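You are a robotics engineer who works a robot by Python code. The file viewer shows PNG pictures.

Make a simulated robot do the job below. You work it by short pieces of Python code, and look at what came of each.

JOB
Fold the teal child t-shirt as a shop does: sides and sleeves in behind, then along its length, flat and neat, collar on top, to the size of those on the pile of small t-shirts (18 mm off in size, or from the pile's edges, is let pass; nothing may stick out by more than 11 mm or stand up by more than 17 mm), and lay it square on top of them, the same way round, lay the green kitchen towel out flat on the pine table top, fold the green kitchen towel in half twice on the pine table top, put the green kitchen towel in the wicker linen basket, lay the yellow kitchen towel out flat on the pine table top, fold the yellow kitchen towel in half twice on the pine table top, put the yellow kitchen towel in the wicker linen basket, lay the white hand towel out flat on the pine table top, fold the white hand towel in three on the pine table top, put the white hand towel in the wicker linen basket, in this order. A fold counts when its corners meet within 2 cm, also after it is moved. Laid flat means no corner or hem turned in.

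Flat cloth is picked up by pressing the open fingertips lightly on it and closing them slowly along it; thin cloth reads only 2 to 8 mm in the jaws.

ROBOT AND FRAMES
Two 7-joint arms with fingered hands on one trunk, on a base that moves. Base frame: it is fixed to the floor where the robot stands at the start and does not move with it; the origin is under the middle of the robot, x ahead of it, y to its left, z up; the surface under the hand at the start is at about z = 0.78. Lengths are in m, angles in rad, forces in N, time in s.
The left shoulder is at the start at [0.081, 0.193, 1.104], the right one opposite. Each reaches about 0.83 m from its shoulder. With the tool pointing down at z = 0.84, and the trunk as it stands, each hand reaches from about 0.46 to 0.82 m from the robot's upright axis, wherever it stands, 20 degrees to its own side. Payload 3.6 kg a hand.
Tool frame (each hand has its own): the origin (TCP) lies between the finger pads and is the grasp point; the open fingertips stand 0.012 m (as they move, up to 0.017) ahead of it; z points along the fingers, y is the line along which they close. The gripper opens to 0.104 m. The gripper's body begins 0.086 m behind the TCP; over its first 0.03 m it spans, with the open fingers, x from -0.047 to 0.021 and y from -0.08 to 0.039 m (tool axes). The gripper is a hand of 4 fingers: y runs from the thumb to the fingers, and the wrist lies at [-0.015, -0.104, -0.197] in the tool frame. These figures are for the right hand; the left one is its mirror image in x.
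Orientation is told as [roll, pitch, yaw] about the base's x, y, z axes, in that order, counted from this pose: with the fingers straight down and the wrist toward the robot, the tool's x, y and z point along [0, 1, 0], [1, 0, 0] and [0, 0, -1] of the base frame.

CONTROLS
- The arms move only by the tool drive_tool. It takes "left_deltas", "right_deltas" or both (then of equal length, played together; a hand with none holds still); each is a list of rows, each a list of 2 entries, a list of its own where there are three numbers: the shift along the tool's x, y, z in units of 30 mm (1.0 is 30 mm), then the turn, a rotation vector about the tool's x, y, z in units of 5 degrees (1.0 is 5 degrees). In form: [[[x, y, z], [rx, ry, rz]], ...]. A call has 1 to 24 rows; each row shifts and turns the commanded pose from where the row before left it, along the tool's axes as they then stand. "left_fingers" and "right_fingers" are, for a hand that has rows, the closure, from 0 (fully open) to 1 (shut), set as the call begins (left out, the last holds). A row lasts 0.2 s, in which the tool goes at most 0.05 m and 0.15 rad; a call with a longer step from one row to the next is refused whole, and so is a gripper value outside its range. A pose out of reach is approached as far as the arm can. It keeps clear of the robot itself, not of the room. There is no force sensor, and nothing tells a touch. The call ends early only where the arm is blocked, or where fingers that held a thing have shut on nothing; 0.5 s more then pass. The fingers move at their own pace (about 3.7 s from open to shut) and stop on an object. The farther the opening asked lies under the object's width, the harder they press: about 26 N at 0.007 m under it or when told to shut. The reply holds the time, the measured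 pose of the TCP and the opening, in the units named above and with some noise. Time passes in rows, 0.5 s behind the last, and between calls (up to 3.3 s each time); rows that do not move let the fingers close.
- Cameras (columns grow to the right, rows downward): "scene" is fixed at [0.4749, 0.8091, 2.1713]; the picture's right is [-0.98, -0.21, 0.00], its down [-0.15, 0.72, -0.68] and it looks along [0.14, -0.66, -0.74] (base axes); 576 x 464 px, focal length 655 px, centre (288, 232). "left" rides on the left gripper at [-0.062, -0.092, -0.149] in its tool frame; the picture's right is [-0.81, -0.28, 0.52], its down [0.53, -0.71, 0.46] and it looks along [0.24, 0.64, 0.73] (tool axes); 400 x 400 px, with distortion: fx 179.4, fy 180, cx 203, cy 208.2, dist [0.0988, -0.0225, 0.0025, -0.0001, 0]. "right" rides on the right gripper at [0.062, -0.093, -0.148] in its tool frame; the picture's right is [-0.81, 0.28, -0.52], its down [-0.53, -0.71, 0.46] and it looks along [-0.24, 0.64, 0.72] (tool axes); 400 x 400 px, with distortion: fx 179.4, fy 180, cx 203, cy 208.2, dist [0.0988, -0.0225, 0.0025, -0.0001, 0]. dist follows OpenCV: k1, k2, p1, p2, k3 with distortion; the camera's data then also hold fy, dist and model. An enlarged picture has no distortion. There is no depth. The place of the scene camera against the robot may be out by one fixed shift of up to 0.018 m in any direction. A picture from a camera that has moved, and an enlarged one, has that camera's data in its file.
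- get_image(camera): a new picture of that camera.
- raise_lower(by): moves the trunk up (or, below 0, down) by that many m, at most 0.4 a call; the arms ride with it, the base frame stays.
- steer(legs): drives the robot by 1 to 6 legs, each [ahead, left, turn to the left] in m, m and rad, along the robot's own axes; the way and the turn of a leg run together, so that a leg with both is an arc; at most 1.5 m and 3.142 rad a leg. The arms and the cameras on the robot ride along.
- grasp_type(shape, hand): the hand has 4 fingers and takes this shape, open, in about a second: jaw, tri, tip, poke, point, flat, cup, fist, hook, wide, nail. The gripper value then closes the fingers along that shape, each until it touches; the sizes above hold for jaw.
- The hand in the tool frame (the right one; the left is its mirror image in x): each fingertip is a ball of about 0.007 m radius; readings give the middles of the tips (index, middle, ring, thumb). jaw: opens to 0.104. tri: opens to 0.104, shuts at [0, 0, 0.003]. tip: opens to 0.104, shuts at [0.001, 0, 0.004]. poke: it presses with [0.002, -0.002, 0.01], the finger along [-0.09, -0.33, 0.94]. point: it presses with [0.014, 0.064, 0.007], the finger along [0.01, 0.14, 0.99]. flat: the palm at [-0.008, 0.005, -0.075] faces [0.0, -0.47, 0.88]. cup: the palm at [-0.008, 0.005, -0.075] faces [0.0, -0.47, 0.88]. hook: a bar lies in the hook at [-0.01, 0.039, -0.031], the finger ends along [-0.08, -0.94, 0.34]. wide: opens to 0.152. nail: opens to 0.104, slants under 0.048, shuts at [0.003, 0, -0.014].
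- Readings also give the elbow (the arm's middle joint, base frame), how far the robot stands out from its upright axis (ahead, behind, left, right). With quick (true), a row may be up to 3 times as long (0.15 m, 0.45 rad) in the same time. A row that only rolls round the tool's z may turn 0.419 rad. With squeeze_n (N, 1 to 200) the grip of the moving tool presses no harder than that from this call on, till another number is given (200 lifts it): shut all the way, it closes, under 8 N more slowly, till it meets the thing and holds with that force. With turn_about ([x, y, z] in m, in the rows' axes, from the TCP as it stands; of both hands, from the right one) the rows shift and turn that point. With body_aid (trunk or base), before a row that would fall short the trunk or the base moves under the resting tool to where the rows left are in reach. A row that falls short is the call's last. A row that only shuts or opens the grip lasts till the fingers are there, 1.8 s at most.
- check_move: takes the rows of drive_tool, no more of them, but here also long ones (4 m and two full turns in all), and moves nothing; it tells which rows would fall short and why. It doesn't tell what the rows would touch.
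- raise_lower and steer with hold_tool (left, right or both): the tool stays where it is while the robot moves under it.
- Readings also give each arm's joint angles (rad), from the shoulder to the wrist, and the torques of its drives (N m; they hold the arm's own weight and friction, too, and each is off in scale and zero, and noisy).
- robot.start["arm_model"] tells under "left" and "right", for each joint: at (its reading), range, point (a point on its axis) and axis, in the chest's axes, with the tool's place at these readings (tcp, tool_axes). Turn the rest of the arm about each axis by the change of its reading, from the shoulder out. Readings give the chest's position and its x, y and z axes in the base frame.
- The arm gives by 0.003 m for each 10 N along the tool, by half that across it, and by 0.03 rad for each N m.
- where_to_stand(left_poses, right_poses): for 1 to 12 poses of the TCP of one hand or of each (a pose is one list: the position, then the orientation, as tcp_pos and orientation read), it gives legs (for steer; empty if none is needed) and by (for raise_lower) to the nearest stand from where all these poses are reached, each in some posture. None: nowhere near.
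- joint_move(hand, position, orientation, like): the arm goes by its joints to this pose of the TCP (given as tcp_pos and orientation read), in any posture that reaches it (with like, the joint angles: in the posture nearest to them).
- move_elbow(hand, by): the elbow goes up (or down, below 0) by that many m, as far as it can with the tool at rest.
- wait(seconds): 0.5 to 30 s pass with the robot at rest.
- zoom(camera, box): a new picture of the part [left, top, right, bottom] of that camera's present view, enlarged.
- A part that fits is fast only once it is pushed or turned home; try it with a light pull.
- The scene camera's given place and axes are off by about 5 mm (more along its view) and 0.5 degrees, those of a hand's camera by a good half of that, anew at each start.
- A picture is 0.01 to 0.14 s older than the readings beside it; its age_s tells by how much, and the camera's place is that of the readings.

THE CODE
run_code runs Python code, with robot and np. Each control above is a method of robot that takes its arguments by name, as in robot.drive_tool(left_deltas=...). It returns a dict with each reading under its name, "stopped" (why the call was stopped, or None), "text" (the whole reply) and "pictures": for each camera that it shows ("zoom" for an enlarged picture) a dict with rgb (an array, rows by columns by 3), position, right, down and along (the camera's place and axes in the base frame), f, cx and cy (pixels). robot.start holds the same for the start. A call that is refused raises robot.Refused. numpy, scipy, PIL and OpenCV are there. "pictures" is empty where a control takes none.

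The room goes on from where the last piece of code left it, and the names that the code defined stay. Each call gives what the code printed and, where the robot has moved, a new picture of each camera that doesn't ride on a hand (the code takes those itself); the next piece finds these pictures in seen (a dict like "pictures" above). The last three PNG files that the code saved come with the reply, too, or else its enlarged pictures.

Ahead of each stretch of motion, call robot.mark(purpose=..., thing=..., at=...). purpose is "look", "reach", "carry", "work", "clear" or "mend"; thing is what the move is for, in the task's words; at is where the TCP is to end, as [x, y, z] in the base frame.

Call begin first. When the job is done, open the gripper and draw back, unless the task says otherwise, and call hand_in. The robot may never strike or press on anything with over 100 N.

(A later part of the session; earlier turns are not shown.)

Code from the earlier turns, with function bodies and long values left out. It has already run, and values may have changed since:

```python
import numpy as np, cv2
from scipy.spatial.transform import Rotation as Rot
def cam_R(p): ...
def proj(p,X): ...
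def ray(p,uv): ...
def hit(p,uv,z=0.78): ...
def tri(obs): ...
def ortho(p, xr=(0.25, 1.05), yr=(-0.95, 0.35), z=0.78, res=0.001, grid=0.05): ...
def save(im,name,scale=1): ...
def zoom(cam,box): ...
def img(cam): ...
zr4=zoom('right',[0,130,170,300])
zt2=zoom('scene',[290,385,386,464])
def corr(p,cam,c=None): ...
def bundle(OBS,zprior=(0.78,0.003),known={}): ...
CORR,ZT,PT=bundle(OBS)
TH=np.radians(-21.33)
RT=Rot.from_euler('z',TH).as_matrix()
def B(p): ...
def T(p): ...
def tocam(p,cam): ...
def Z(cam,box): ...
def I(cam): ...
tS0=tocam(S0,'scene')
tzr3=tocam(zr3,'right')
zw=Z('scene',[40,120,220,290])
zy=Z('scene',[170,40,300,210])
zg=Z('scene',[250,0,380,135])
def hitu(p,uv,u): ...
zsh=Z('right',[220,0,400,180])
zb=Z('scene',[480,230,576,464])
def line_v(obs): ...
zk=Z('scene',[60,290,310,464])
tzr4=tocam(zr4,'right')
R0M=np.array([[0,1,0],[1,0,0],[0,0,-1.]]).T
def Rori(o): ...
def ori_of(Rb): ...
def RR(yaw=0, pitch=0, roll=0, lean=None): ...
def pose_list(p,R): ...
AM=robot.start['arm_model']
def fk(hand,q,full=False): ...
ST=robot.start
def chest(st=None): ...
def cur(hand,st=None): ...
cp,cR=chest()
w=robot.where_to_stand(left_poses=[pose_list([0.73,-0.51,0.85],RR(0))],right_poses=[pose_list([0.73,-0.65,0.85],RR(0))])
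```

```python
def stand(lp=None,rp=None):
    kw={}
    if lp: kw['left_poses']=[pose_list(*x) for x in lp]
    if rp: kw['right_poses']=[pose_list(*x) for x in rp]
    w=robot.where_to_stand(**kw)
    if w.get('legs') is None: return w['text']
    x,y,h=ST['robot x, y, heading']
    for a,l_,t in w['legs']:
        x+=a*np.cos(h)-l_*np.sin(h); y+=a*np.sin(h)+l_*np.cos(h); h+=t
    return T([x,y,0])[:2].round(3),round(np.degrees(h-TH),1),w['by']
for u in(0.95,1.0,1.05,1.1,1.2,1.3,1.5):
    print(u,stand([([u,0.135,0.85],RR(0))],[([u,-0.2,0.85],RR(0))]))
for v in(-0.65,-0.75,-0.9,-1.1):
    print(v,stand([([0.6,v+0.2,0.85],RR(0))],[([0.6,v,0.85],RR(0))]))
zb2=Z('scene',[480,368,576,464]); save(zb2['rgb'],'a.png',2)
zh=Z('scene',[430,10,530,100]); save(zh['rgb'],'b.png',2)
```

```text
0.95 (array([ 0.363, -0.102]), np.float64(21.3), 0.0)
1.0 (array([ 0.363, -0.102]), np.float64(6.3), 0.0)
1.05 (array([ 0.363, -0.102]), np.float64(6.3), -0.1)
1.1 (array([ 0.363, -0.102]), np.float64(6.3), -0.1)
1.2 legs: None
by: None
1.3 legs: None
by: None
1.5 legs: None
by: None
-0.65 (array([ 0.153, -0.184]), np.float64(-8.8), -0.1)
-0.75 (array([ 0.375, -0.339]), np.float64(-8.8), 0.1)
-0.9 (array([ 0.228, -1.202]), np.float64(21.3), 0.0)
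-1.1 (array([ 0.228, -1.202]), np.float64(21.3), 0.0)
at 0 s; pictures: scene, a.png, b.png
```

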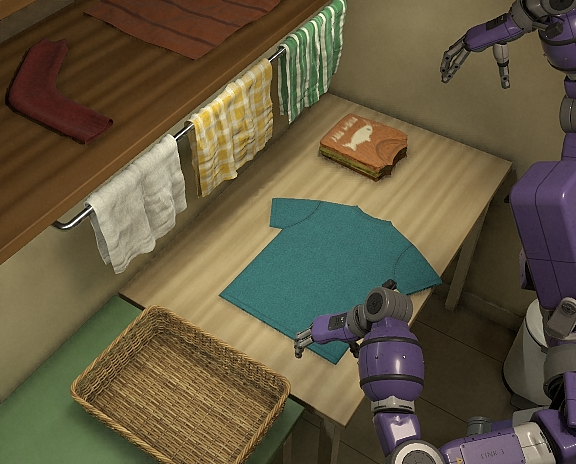

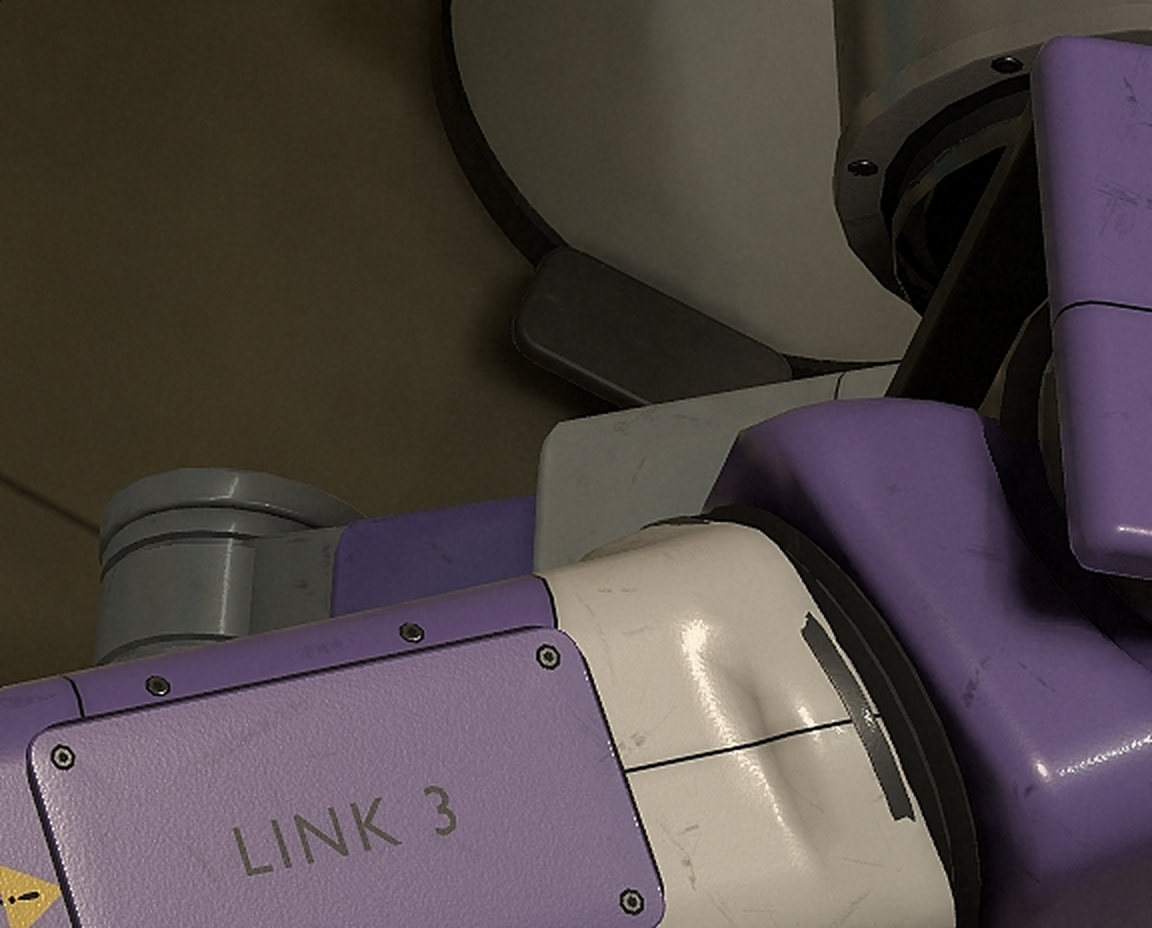

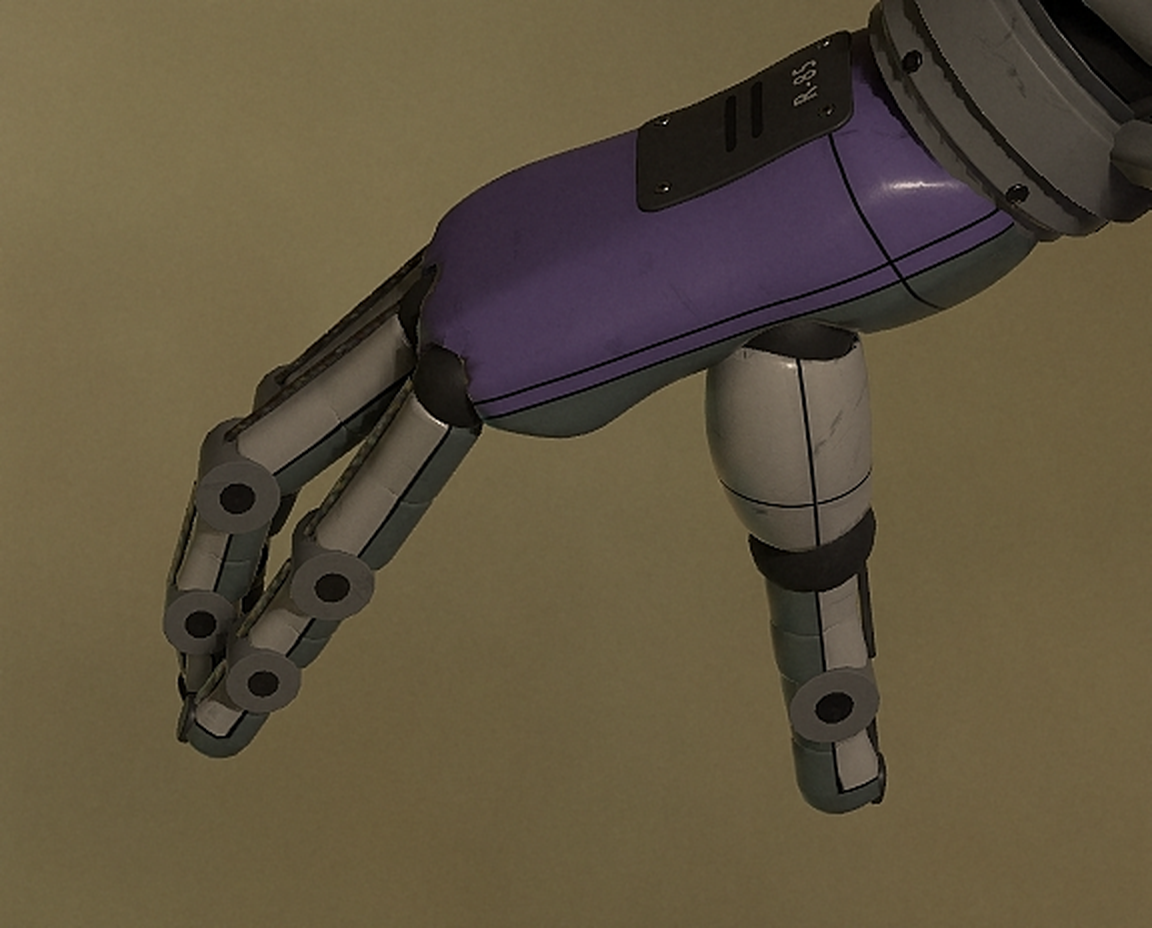

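```python
from scipy.spatial.transform import Slerp
def Rz(a): return Rot.from_euler('z',a,degrees=True).as_matrix()
def chest_at(u,v,hd,x=0.0635,z=1.1152,pitch=32.39):
    return np.array([u,v,0])+Rz(hd)@np.array([x,0,z]), Rz(hd)@Rot.from_euler('y',pitch,degrees=True).as_matrix()
def ik(hand,p,R,ch,q0,iters=60,w0=0.0):
    cp,cR=ch; pc=cR.T@(np.array(p)-cp); Rc=cR.T@R; q=np.array(q0,float); rg=np.array(AM[hand]['range'])
    for it in range(iters):
        P,Rt,pts,axs=fk(hand,q,True)
        e=np.r_[pc-P,0.3*Rot.from_matrix(Rc@Rt.T).as_rotvec()]
        if np.linalg.norm(e)<3e-4: break
        J=np.vstack([np.cross(axs,P-pts).T,0.3*axs.T])
        free=np.ones(7)
        for k in range(2):
            Jf=J*free; dq=Jf.T@np.linalg.solve(Jf@Jf.T+1e-4*np.eye(6),e)
            free=free*~(((q<=rg[:,0]+0.021)&(dq<0))|((q>=rg[:,1]-0.021)&(dq>0)))
        dq*=min(1,0.3/(np.abs(dq).max()+1e-9)); q=np.clip(q+dq,rg[:,0]+0.02,rg[:,1]-0.02)
    return q,np.linalg.norm(e),cp+pts@cR.T
def bez(P):
    # P: list of (pos,R); Bezier in position and rotation
    ps=[np.array(p,float) for p,_ in P]; rs=[Rot.from_matrix(R) for _,R in P]
    def f(s):
        a=list(ps); b=list(rs)
        while len(a)>1:
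            a=[a[i]*(1-s)+a[i+1]*s for i in range(len(a)-1)]
            b=[b[i]*Rot.from_rotvec((b[i].inv()*b[i+1]).as_rotvec()*s) for i in range(len(b)-1)]
        return a[0],b[0].as_matrix()
    return f
def chain(*fs):
    def f(s):
        k=min(int(s*len(fs)),len(fs)-1); return fs[k](s*len(fs)-k)
    return f
def track(hand,f,ch,q0,n=20,show=True,every=4):
    q=np.array(q0); rg=np.array(AM[hand]['range']); worst=0
    for i,s in enumerate(np.linspace(0,1,n+1)):
        p,R=f(s); q,e,pts=ik(hand,p,R,ch,q); worst=max(worst,e)
        if show and (i%every==0 or e>0.002): print(hand[0],'s%.2f'%s,p.round(3),'q',q.round(2),'err %.3f'%e,'elb',pts[3].round(2),'wr',pts[5].round(2),'marg %.2f'%np.minimum(q-rg[:,0],rg[:,1]-q).min())
    return q,worst
PTt={k:T(v) for k,v in PT.items()}
SO=(PTt['colF']+PTt['colN'])/2; sb=(PTt['hemF']+PTt['hemN'])/2-SO; sb[2]=0; sb/=np.linalg.norm(sb); sa=np.array([sb[1],-sb[0],0]); SO[2]=0
def SH(a,b,z=0): return SO+a*sa+b*sb+np.array([0,0,z])
def toSH(p): return np.array([(p-SO)@sa,(p-SO)@sb])
SY=np.degrees(np.arctan2(sa[1],sa[0])); print(SY)
for k in PTt:
    if k[0] in 'hsc' or k.startswith('pit'): print(k,toSH(PTt[k]).round(4))
def arc(p0,p1,h,R0,R1):
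    r=Slerp([0,1],Rot.from_matrix([R0,R1])); p0=np.array(p0);p1=np.array(p1)
    def f(s):
        t=(1-np.cos(np.pi*s))/2
        return p0+(p1-p0)*t+np.array([0,0,h*np.sin(np.pi*s)]),r(s).as_matrix()
    return f
for bu in(0.21,):
    ch=chest_at(bu,-0.05,0); c0=chest()
    for h,g,e,hh in(('left',SH(0.15,0.48,0.795),SH(0.045,0.48,0.805),0.045),('right',SH(0.25,0.13,0.795),SH(-0.055,0.13,0.805),0.13)):
        P,Rt=fk(h,ST[h+'_joint angles']); s0=(ch[0]+ch[1]@P,ch[1]@Rt)
        q,_=track(h,bez([s0,(g+[-0.1,0,0.15],RR(SY)),(g,RR(SY))]),ch,ST[h+'_joint angles'])
        q,_=track(h,arc(g,e,hh,RR(SY),RR(SY,30)),ch,q)
```

```text
-1.8263839112856275
colF [0.0571 0.0003]
colN [-0.0571 -0.0003]
hemF [0.1831 0.5018]
hemN [-0.1831  0.5012]
pitF [0.1879 0.2083]
pitN [-0.1851  0.208 ]
shF [0.1562 0.0452]
shN [-0.1538  0.0445]
slF0 [0.2221 0.222 ]
slF1 [0.2838 0.123 ]
slN0 [-0.2193  0.2234]
slN1 [-0.2823  0.1225]
l s0.00 [ 0.755 -0.003  0.981] q [ 2.09  0.54 -1.27  1.93  0.99 -1.68  1.26] err 0.000 elb [0.57 0.28 1.1 ] wr [0.65 0.01 1.18] marg 0.32
l s0.20 [0.757 0.044 0.962] q [ 2.03  0.69 -1.26  1.99  0.98 -1.6   1.19] err 0.000 elb [0.55 0.32 1.09] wr [0.65 0.06 1.16] marg 0.40
l s0.40 [0.768 0.081 0.934] q [ 1.97  0.8  -1.28  1.99  0.95 -1.49  1.11] err 0.000 elb [0.53 0.35 1.07] wr [0.66 0.1  1.13] marg 0.51
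l s0.60 [0.787 0.107 0.897] q [ 1.9   0.84 -1.3   1.92  0.9  -1.36  1.04] err 0.000 elb [0.51 0.36 1.06] wr [0.68 0.12 1.09] marg 0.59
l s0.80 [0.814 0.123 0.85 ] q [ 1.83  0.83 -1.34  1.78  0.85 -1.22  0.97] err 0.000 elb [0.51 0.35 1.04] wr [0.71 0.14 1.05] marg 0.73
l s1.00 [0.85  0.128 0.795] q [ 1.76  0.74 -1.37  1.55  0.8  -1.07  0.91] err 0.000 elb [0.52 0.33 1.02] wr [0.75 0.15 0.99] marg 0.94
l s0.00 [0.85  0.128 0.795] q [ 1.76  0.74 -1.37  1.55  0.8  -1.07  0.91] err 0.000 elb [0.52 0.33 1.02] wr [0.75 0.15 0.99] marg 0.94
l s0.20 [0.84  0.128 0.822] q [ 1.76  0.82 -1.35  1.72  0.69 -1.08  1.01] err 0.000 elb [0.51 0.35 1.02] wr [0.72 0.15 1.01] marg 0.79
l s0.40 [0.813 0.129 0.841] q [ 1.72  0.91 -1.34  1.92  0.54 -1.11  1.14] err 0.000 elb [0.49 0.37 1.02] wr [0.67 0.15 1.01] marg 0.59
l s0.60 [0.781 0.13  0.844] q [ 1.64  1.01 -1.34  2.11  0.34 -1.13  1.28] err 0.000 elb [0.46 0.39 1.02] wr [0.62 0.15 1.  ] marg 0.40
l s0.80 [0.755 0.131 0.83 ] q [ 1.52  1.06 -1.37  2.22  0.08 -1.13  1.42] err 0.000 elb [0.44 0.4  1.01] wr [0.58 0.15 0.97] marg 0.29
l s1.00 [0.745 0.131 0.805] q [ 1.39  1.06 -1.4   2.21 -0.21 -1.11  1.56] err 0.000 elb [0.42 0.4  0.99] wr [0.56 0.15 0.92] marg 0.30
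r s0.00 [ 0.547 -0.412  1.409] q [ 0.58  2.4   0.91  1.   -1.05  1.96 -3.01] err 0.000 elb [ 0.31 -0.44  1.35] wr [ 0.44 -0.43  1.61] marg -0.01
r s0.20 [ 0.656 -0.345  1.236] q [ 0.45  2.17  0.81  1.73 -1.17  1.47 -2.57] err 0.000 elb [ 0.33 -0.49  1.29] wr [ 0.55 -0.36  1.43] marg 0.40
r s0.40 [ 0.749 -0.293  1.088] q [ 0.11  2.27  0.71  1.88 -1.42  1.03 -2.29] err 0.000 elb [ 0.41 -0.47  1.29] wr [ 0.64 -0.31  1.29] marg 0.30
r s0.60 [ 0.828 -0.255  0.965] q [-0.27  2.49  0.67  1.72 -1.63  0.74 -2.06] err 0.000 elb [ 0.5  -0.42  1.26] wr [ 0.72 -0.27  1.16] marg 0.08
r s0.80 [ 0.891 -0.233  0.868] q [-0.76  2.55  1.02  1.4  -1.87  0.79 -2.09] err 0.000 elb [ 0.56 -0.4   1.16] wr [ 0.79 -0.24  1.06] marg 0.02
r s0.90 [ 0.917 -0.227  0.828] q [-1.13  2.55  1.53  1.24 -2.12  0.96 -2.26] err 0.060 elb [ 0.56 -0.39  1.07] wr [ 0.81 -0.24  1.07] marg 0.02
r s0.95 [ 0.928 -0.226  0.811] q [-1.13  2.55  1.47  1.21 -2.11  0.9  -2.24] err 0.124 elb [ 0.56 -0.39  1.08] wr [ 0.82 -0.26  1.09] marg 0.02
r s1.00 [ 0.938 -0.225  0.795] q [-1.13  2.55  1.42  1.21 -2.12  0.81 -2.22] err 0.028 elb [ 0.56 -0.39  1.07] wr [ 0.81 -0.25  0.99] marg 0.02
r s0.00 [ 0.938 -0.225  0.795] q [-1.13  2.55  1.42  1.21 -2.12  0.81 -2.22] err 0.028 elb [ 0.56 -0.39  1.07] wr [ 0.81 -0.25  0.99] marg 0.02
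r s0.05 [ 0.937 -0.225  0.815] q [-1.13  2.55  1.77  1.2  -2.27  0.98 -2.35] err 0.020 elb [ 0.56 -0.39  1.07] wr [ 0.81 -0.25  1.01] marg 0.02
r s0.10 [ 0.931 -0.225  0.835] q [-1.13  2.55  1.76  1.24 -2.27  1.01 -2.32] err 0.010 elb [ 0.56 -0.39  1.07] wr [ 0.81 -0.24  1.03] marg 0.02
r s0.20 [ 0.909 -0.224  0.872] q [-1.11  2.49  1.58  1.4  -2.24  1.01 -2.17] err 0.000 elb [ 0.55 -0.41  1.08] wr [ 0.78 -0.24  1.06] marg 0.04
r s0.40 [ 0.833 -0.222  0.922] q [-1.06  2.27  1.6   1.89 -2.39  1.19 -1.93] err 0.000 elb [ 0.51 -0.46  1.09] wr [ 0.69 -0.23  1.09] marg 0.10
r s0.60 [ 0.739 -0.219  0.925] q [-1.1   2.1   1.58  2.34 -2.6   1.36 -1.7 ] err 0.000 elb [ 0.47 -0.5   1.09] wr [ 0.58 -0.23  1.08] marg 0.05
r s0.70 [ 0.696 -0.217  0.908] q [-1.13  2.05  1.49  2.49 -2.77  1.43 -1.58] err 0.004 elb [ 0.46 -0.51  1.08] wr [ 0.53 -0.23  1.05] marg 0.02
r s0.75 [ 0.678 -0.217  0.895] q [-1.13  2.07  1.41  2.49 -2.84  1.43 -1.53] err 0.021 elb [ 0.46 -0.5   1.08] wr [ 0.53 -0.22  1.04] marg 0.02
r s0.80 [ 0.663 -0.216  0.88 ] q [-1.13  2.08  1.39  2.49 -2.84  1.44 -1.51] err 0.037 elb [ 0.47 -0.5   1.08] wr [ 0.53 -0.22  1.03] marg 0.02
r s0.85 [ 0.65  -0.216  0.863] q [-1.13  2.1   1.36  2.49 -2.84  1.46 -1.49] err 0.053 elb [ 0.47 -0.5   1.08] wr [ 0.52 -0.22  1.03] marg 0.02
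r s0.90 [ 0.641 -0.216  0.845] q [-1.13  2.13  1.32  2.49 -2.84  1.49 -1.46] err 0.068 elb [ 0.48 -0.49  1.07] wr [ 0.52 -0.21  1.02] marg 0.02
r s0.95 [ 0.636 -0.215  0.825] q [-1.13  2.17  1.29  2.49 -2.84  1.54 -1.43] err 0.082 elb [ 0.49 -0.48  1.07] wr [ 0.52 -0.2   1.01] marg 0.02
r s1.00 [ 0.634 -0.215  0.805] q [-1.13  2.22  1.26  2.49 -2.84  1.59 -1.38] err 0.096 elb [ 0.5  -0.47  1.07] wr [ 0.51 -0.19  1.01] marg 0.02
at 0 s; pictures: none, as the robot has not moved
```

```python
rng=np.random.default_rng(0)
def postures(hand,p,R,ch,n=60):
    rg=np.array(AM[hand]['range']); out=[]
    for i in range(n):
        q,e,pts=ik(hand,p,R,ch,rng.uniform(rg[:,0]*0.8,rg[:,1]*0.8),100)
        if e<1e-3: out.append((q,pts))
    return out
ch=chest_at(0.21,-0.05,0)
out=postures('right',[0.85,-0.228,0.795],RR(0),ch,80)
out.sort(key=lambda o:o[1][3][2])
for q,pts in out: print(q.round(2),pts[3].round(2))
```

```text
[ 1.15  0.01 -0.01  1.56  0.01 -1.5   0.01] [ 0.49 -0.25  0.86]
[ 1.15 -0.03  0.03  1.56 -0.03 -1.5  -0.03] [ 0.49 -0.23  0.86]
[ 1.15 -0.05  0.05  1.56 -0.05 -1.5  -0.05] [ 0.49 -0.23  0.86]
[ 1.15  0.05 -0.06  1.56  0.05 -1.5   0.06] [ 0.49 -0.26  0.86]
[ 1.16  0.09 -0.1   1.56  0.09 -1.49  0.1 ] [ 0.49 -0.27  0.86]
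[ 1.16  0.12 -0.13  1.56  0.11 -1.49  0.13] [ 0.49 -0.28  0.86]
[ 1.16 -0.15  0.17  1.56 -0.14 -1.49 -0.16] [ 0.49 -0.2   0.87]
[ 1.17  0.19 -0.21  1.56  0.18 -1.48  0.2 ] [ 0.49 -0.29  0.87]
[ 1.17  0.2  -0.22  1.56  0.19 -1.48  0.21] [ 0.49 -0.3   0.87]
[ 1.18 -0.22  0.25  1.56 -0.21 -1.47 -0.24] [ 0.49 -0.18  0.87]
[ 1.18  0.23 -0.26  1.56  0.22 -1.47  0.25] [ 0.49 -0.31  0.87]
[ 1.19 -0.24  0.28  1.56 -0.23 -1.47 -0.27] [ 0.49 -0.17  0.87]
[ 1.2   0.28 -0.31  1.56  0.26 -1.46  0.3 ] [ 0.49 -0.32  0.88]
[ 1.2  -0.29  0.33  1.56 -0.27 -1.45 -0.31] [ 0.49 -0.16  0.88]
[ 1.2  -0.29  0.34  1.56 -0.28 -1.45 -0.32] [ 0.49 -0.16  0.88]
[ 1.2  -0.3   0.34  1.56 -0.28 -1.45 -0.32] [ 0.49 -0.16  0.88]
[ 1.22  0.33 -0.38  1.55 -2.83  1.44 -2.78] [ 0.49 -0.33  0.88]
[ 1.22 -0.33  0.39  1.56 -0.31 -1.44 -0.36] [ 0.49 -0.15  0.88]
[ 1.22  0.34 -0.4   1.56  0.32 -1.43  0.37] [ 0.49 -0.34  0.89]
[ 1.23 -0.35  0.41  1.55  2.81  1.43  2.76] [ 0.49 -0.15  0.89]
[ 1.23 -0.35  0.41  1.55  2.81  1.43  2.76] [ 0.49 -0.15  0.89]
[ 1.23  0.36 -0.42  1.55 -2.81  1.43 -2.75] [ 0.49 -0.34  0.89]
[ 1.23 -0.36  0.42  1.56 -0.34 -1.43 -0.39] [ 0.49 -0.14  0.89]
[ 1.24 -0.38  0.45  1.55  2.78  1.42  2.72] [ 0.5  -0.14  0.89]
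[ 1.31  0.49 -0.61  1.56  0.46 -1.37  0.54] [ 0.5  -0.37  0.91]
[ 1.38  0.57 -0.76  1.56  0.54 -1.32  0.64] [ 0.5  -0.39  0.93]
[ 1.4   0.58 -0.79  1.56  0.56 -1.31  0.65] [ 0.51 -0.4   0.94]
[ 1.57  0.68 -1.07  1.56  0.68 -1.2   0.81] [ 0.52 -0.42  0.98]
[ 1.57  0.68 -1.08  1.56  0.68 -1.2   0.81] [ 0.52 -0.42  0.98]
[ 1.59  0.69 -1.11  1.55 -2.45  1.19 -2.31] [ 0.52 -0.42  0.98]
[ 1.63  0.7  -1.17  1.56  0.72 -1.16  0.85] [ 0.52 -0.42  0.99]
[ 1.66  0.71 -1.22  1.56  0.73 -1.14  0.88] [ 0.52 -0.43  1.  ]
[ 1.8   0.74 -1.43  1.56  0.8  -1.06  0.97] [ 0.53 -0.43  1.03]
[ 1.81  0.74 -1.45  1.56 -2.33  1.06 -2.16] [ 0.53 -0.43  1.03]
[ 1.85  0.74 -1.51  1.56  0.82 -1.03  1.01] [ 0.53 -0.43  1.04]
[ 1.98  0.74 -1.69  1.56  0.88 -0.96  1.08] [ 0.54 -0.43  1.06]
[ 2.    0.74 -1.72  1.56 -2.26  0.95 -2.05] [ 0.54 -0.43  1.06]
[-1.13  2.41  1.4   1.56 -2.25  0.94 -2.04] [ 0.54 -0.43  1.07]
[-1.13  2.41  1.4   1.56  0.89 -0.94  1.1 ] [ 0.54 -0.43  1.07]
[ 2.01  0.74 -1.74  1.56  0.89 -0.94  1.11] [ 0.54 -0.43  1.07]
[-1.1   2.41  1.35  1.56  0.9  -0.92  1.13] [ 0.54 -0.43  1.08]
[-0.97  2.44  1.15  1.56  0.95 -0.83  1.21] [ 0.55 -0.42  1.1 ]
[ 2.19  0.69 -2.02  1.56  0.96 -0.81  1.23] [ 0.55 -0.42  1.11]
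[-0.9   2.47  1.05  1.56  0.97 -0.78  1.26] [ 0.55 -0.42  1.12]
[ 2.32  0.63 -2.23  1.56  1.   -0.71  1.33] [ 0.56 -0.41  1.14]
[ 2.33  0.62 -2.25  1.56  1.01 -0.7   1.34] [ 0.56 -0.41  1.14]
[-0.77  2.55  0.83  1.56  1.02 -0.66  1.37] [ 0.56 -0.4   1.15]
[-0.77  2.55  0.83  1.56  1.02 -0.66  1.37] [ 0.56 -0.4   1.15]
[-0.77  2.55  0.83  1.56  1.02 -0.66  1.37] [ 0.56 -0.4   1.15]
[ 2.49  0.48 -2.55  1.56 -2.09  0.51 -1.61] [ 0.57 -0.37  1.18]
at 0 s; pictures: none, as the robot has not moved
```

```python
ch0=chest()
qa=np.array(ST['right_joint angles'])
for tgt in ([0.58,-0.20,0.98],[0.55,-0.28,1.05]):
    pT=T(tgt); R=RT.T@Rori([0,0,0])
    q,e,pts=ik('right',pT,R,ch0,[1.95,0.8,-1.3,1.9,0.9,-1.35,1.05]); print(q.round(2),e,pT)
    for s in np.linspace(0,1,9):
        P,Rt,pts,_=fk('right',qa+(q-qa)*s,True); P=ch0[0]+ch0[1]@P; pts=ch0[0]+pts@ch0[1].T
        a=cur('right')[0]; d=(pT-a)/np.linalg.norm(pT-a); off=np.linalg.norm(np.cross(P-a,d))
        print(P.round(2),'off %.2f'%off,'wr',pts[5].round(2),'el',pts[3].round(2))
```

```text
[ 2.06  0.92 -1.24  1.88  1.09 -1.45  0.91] 0.00021993278985333198 [0.61301833 0.02466845 0.98      ]
[ 0.45 -0.21  1.41] off 0.00 wr [ 0.35 -0.27  1.61] el [ 0.23 -0.32  1.35]
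[ 0.49 -0.21  1.43] off 0.05 wr [ 0.37 -0.36  1.55] el [ 0.22 -0.38  1.31]
[ 0.53 -0.23  1.48] off 0.10 wr [ 0.4  -0.42  1.47] el [ 0.22 -0.42  1.25]
[ 0.58 -0.3   1.5 ] off 0.17 wr [ 0.45 -0.45  1.38] el [ 0.23 -0.44  1.19]
[ 0.67 -0.36  1.45] off 0.27 wr [ 0.5  -0.42  1.3 ] el [ 0.26 -0.44  1.14]
[ 0.76 -0.34  1.32] off 0.33 wr [ 0.55 -0.35  1.24] el [ 0.3  -0.42  1.1 ]
[ 0.79 -0.22  1.18] off 0.29 wr [ 0.57 -0.25  1.2 ] el [ 0.35 -0.39  1.08]
[ 0.74 -0.07  1.06] off 0.16 wr [ 0.56 -0.13  1.18] el [ 0.39 -0.34  1.08]
[0.61 0.02 0.98] off 0.00 wr [ 0.52 -0.03  1.18] el [ 0.43 -0.29  1.1 ]
[ 2.17  1.11 -1.14  1.87  1.29 -1.52  0.71] 9.961065180616253e-05 [ 0.61417242 -0.0607638   1.05      ]
[ 0.45 -0.21  1.41] off 0.00 wr [ 0.35 -0.27  1.61] el [ 0.23 -0.32  1.35]
[ 0.48 -0.2   1.44] off 0.05 wr [ 0.36 -0.35  1.56] el [ 0.21 -0.38  1.31]
[ 0.5  -0.22  1.51] off 0.09 wr [ 0.38 -0.41  1.5 ] el [ 0.21 -0.41  1.26]
[ 0.53 -0.31  1.55] off 0.15 wr [ 0.41 -0.45  1.42] el [ 0.22 -0.44  1.21]
[ 0.6  -0.39  1.52] off 0.25 wr [ 0.46 -0.44  1.35] el [ 0.24 -0.44  1.16]
[ 0.7  -0.41  1.4 ] off 0.32 wr [ 0.5  -0.39  1.3 ] el [ 0.28 -0.43  1.13]
[ 0.76 -0.31  1.25] off 0.29 wr [ 0.54 -0.31  1.26] el [ 0.32 -0.41  1.11]
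[ 0.73 -0.16  1.13] off 0.16 wr [ 0.54 -0.21  1.25] el [ 0.36 -0.38  1.1 ]
[ 0.61 -0.06  1.05] off 0.00 wr [ 0.52 -0.11  1.25] el [ 0.39 -0.34  1.12]
at 0 s; pictures: none, as the robot has not moved
```

```python
CMD={}
def sync(st,hands=('left','right')):
    global ST
    ST=st
    for h in hands: CMD[h]=cur(h,st)
def mark(purpose,thing,at): robot.mark(purpose=purpose,thing=thing,at=[round(float(x),3) for x in B(at)])
def report(st=None):
    st=st or ST
    if st.get('stopped'): print('STOPPED:',st['stopped'])
    for h in('left','right'):
        p,R=cur(h,st); s=''
        if h in CMD: s='d %s ang %.1f'%(((p-CMD[h][0])*1000).round(1),np.degrees(np.linalg.norm(Rot.from_matrix(R@CMD[h][1].T).as_rotvec())))
        print(h[0],p.round(4),s,'w',st[h+'_grip_width'],'q',np.round(st[h+'_joint angles'],2),'el',T(st[h+'_elbow']).round(2))
    x,y,hd=st['robot x, y, heading']; print('base',T([x,y,0])[:2].round(3),round(np.degrees(hd-TH),1),'chest',T(st['chest position']).round(3),'t',st['time_s'])
sync(robot.start)
tgt=[0.56,-0.21,0.98]
q,e,pts=ik('right',T(tgt),RT.T@Rori([0,0,0]),ch0,[1.85,0.8,-1.2,1.9,0.9,-1.4,0.95]); print(q.round(2))
mark('reach','teal child t-shirt',T(tgt))
try:
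    st=robot.joint_move(hand='right',position=tgt,orientation=[0,0,0],like=[float(x) for x in q]); sync(st); print(st['text']); report()
except robot.Refused as ex: print('refused',ex)
```

```text
[ 1.96  0.96 -1.1   1.96  1.07 -1.52  0.9 ]
time_s: 5.3
left_tcp_pos: [0.5457, 0.0461, 0.9808]
left_orientation: [0.0, 0.0, 0.0]
left_grip_width: 0.1037
left_shape: jaw
left_fingertips: [[-0.0069, 0.0575, 0.0026], [0.011, 0.0587, 0.0042], [0.0269, 0.0604, 0.0005], [0.0002, -0.0591, 0.0026]]
left_joint angles: [2.091, 0.538, -1.274, 1.927, 0.993, -1.681, 1.267]
left_joint torques: [15.39, 0.01, 6.27, 0.24, -0.36, 0.26, 0.08]
left_elbow: [0.363, 0.329, 1.1]
right_tcp_pos: [0.56, -0.21, 0.9796]
right_orientation: [0.002, 0.002, 0.0]
right_grip_width: 0.1037
right_shape: jaw
right_fingertips: [[0.0067, 0.0579, 0.0026], [-0.0114, 0.0586, 0.005], [-0.0271, 0.0592, 0.0006], [0.0002, -0.0595, 0.0025]]
right_joint angles: [1.918, 0.951, -1.051, 1.96, 1.061, -1.539, 0.888]
right_joint torques: [11.49, 0.83, 5.34, 1.32, -0.41, 0.54, 0.06]
right_elbow: [0.281, -0.432, 1.075]
trunk travel left (down, up): [-0.336, 0.2]
robot x, y, heading: [0.0011, -0.0022, -0.001]
stands out: [0.64, 0.28, 0.4, 0.51]
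chest position: [0.0643, -0.0, 1.1149]
chest axes: [[0.8443, 0.0, -0.5359], [0.0, 1.0, 0.0], [0.5359, 0.0, 0.8443]]
l [0.4916 0.2414 0.9808] d [0. 0. 0.] ang 0.0 w 0.1037 q [ 2.09  0.54 -1.27  1.93  0.99 -1.68  1.27] el [0.22 0.44 1.1 ]
r [0.598  0.0081 0.9796] d [0. 0. 0.] ang 0.0 w 0.1037 q [ 1.92  0.95 -1.05  1.96  1.06 -1.54  0.89] el [ 0.42 -0.3   1.08]
base [ 0.002 -0.002] 21.3 chest [0.06  0.023 1.115] t 5.3
at 5 s; pictures: scene
```

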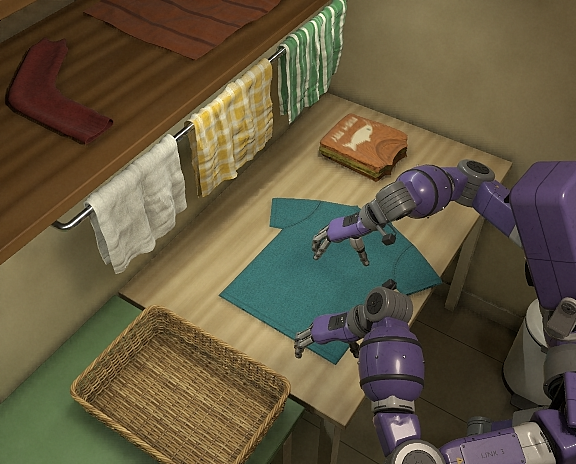

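```python
RA=[zoom('right',[0,100,200,300]),img('right')]
def base_now():
    x,y,h=ST['robot x, y, heading']; return np.r_[T([x,y,0])[:2],np.degrees(h-TH)]
def leg_to(u,v,hd,frm=None):
    b=base_now() if frm is None else np.array(frm); d=Rz(-b[2])[:2,:2]@(np.array([u,v])-b[:2]); th=np.radians(hd-b[2])
    if abs(th)>1e-4:
        V=np.array([[np.sin(th),-(1-np.cos(th))],[1-np.cos(th),np.sin(th)]])/th; d=np.linalg.solve(V,d)
    return [float(d[0]),float(d[1]),float(th)]
def go_base(u,v,hd,**kw):
    st=robot.steer(legs=[leg_to(u,v,hd)],**kw); sync(st); report(); return st
mark('reach','teal child t-shirt',[0.84,-0.26,0.98])
st=go_base(0.215,-0.045,0)
print(st['stands out'], list(st['pictures']))
l1=img('left'); r1=img('right')
save(np.hstack([l1['rgb'],r1['rgb']]),'a.png',2); save(RA[0]['rgb'],'b.png',2.5)
```

```text
l [ 0.7585 -0.0029  0.9806] d [0. 0. 0.] ang 0.0 w 0.1037 q [ 2.09  0.54 -1.27  1.93  0.99 -1.68  1.27] el [0.58 0.28 1.1 ]
r [ 0.7706 -0.259   0.9796] d [0. 0. 0.] ang 0.0 w 0.1037 q [ 1.92  0.95 -1.05  1.96  1.06 -1.54  0.89] el [ 0.49 -0.48  1.08]
base [ 0.212 -0.05 ] -0.4 chest [ 0.277 -0.045  1.115] t 7.3
[0.64, 0.28, 0.4, 0.51] []
at 7 s; pictures: scene, a.png, b.png
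```

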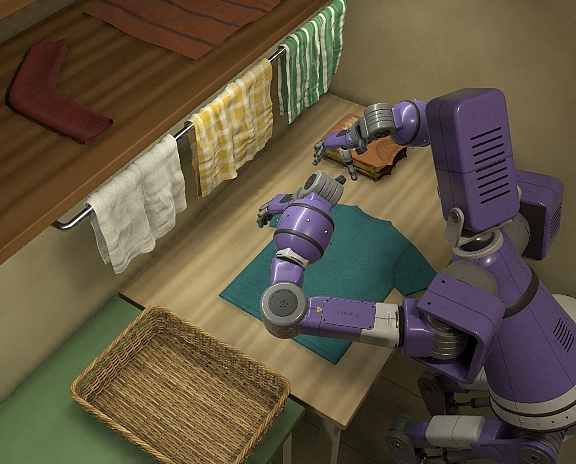

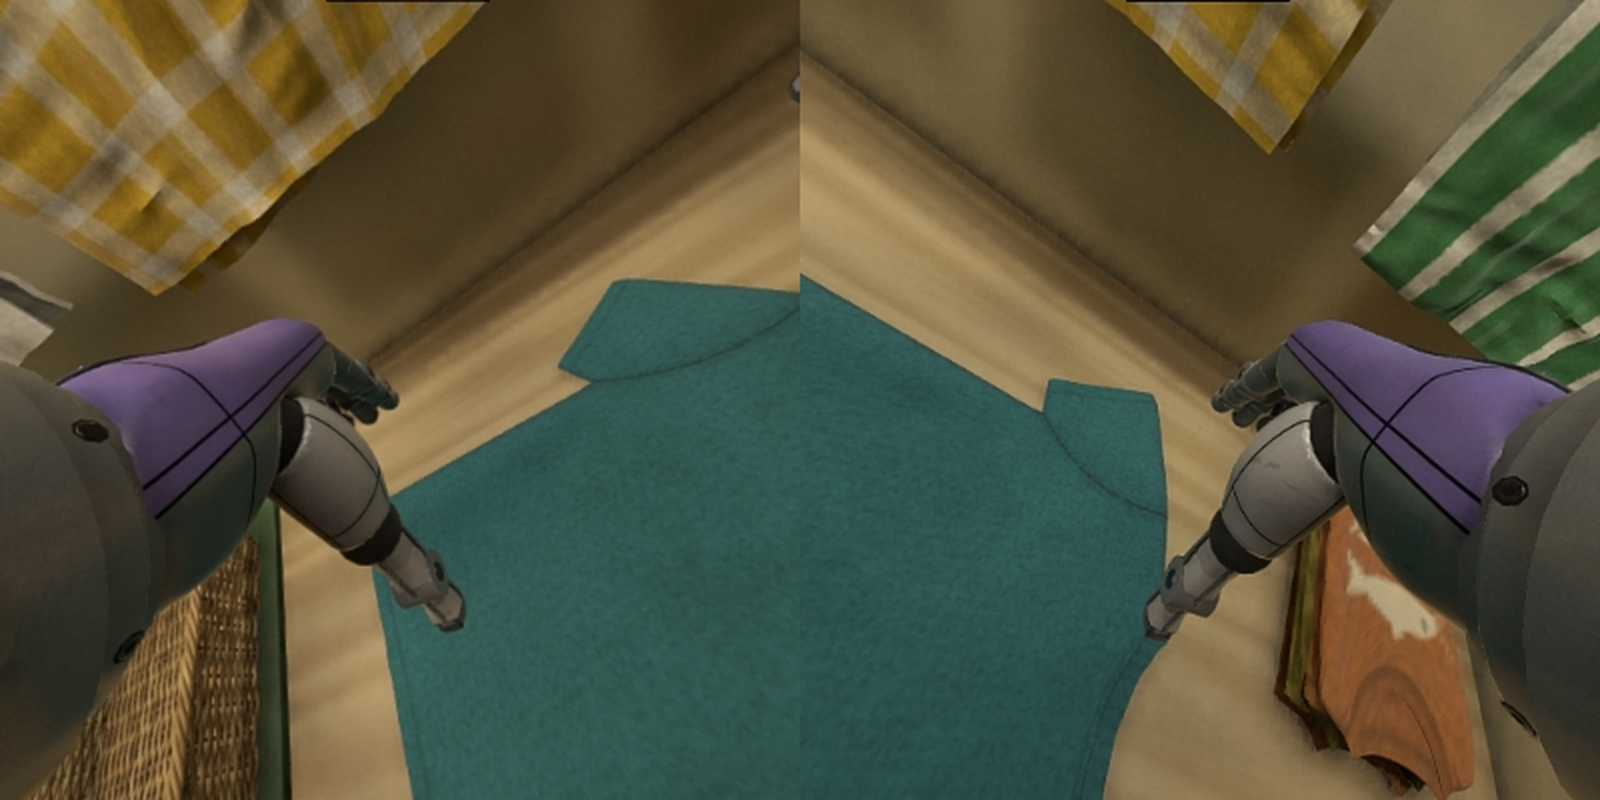

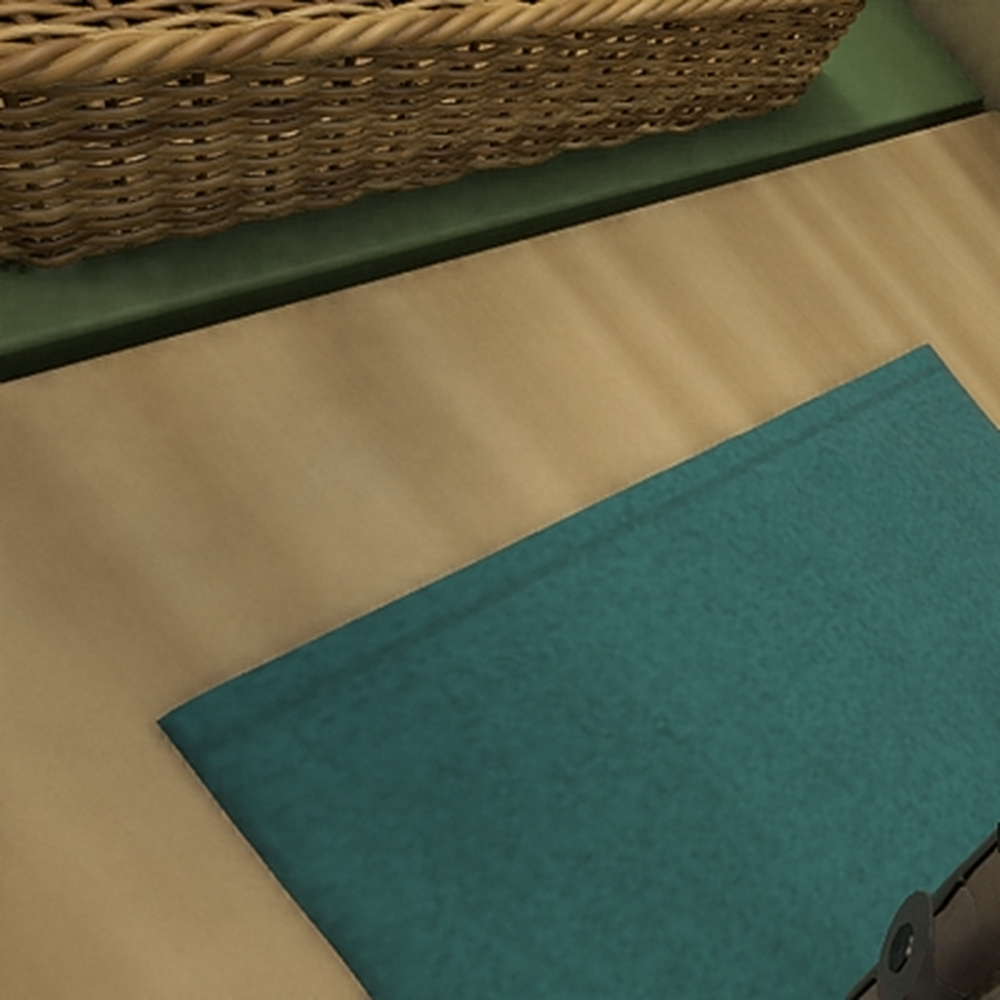

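```python
zl5=zoom('left',[265,115,365,215]); zr5=zoom('right',[105,170,205,270]); zr6=zoom('right',[230,290,340,400])
save(np.hstack([zl5['rgb'],zr5['rgb']]),'a.png',2); save(zr6['rgb'],'b.png',2)
zl6=zoom('left',[0,90,140,230]); zr7=zoom('right',[200,30,340,170])
save(np.hstack([zl6['rgb'],zr7['rgb']]),'c.png',2)
```

```text
at 7 s; pictures: a.png, b.png, c.png
```

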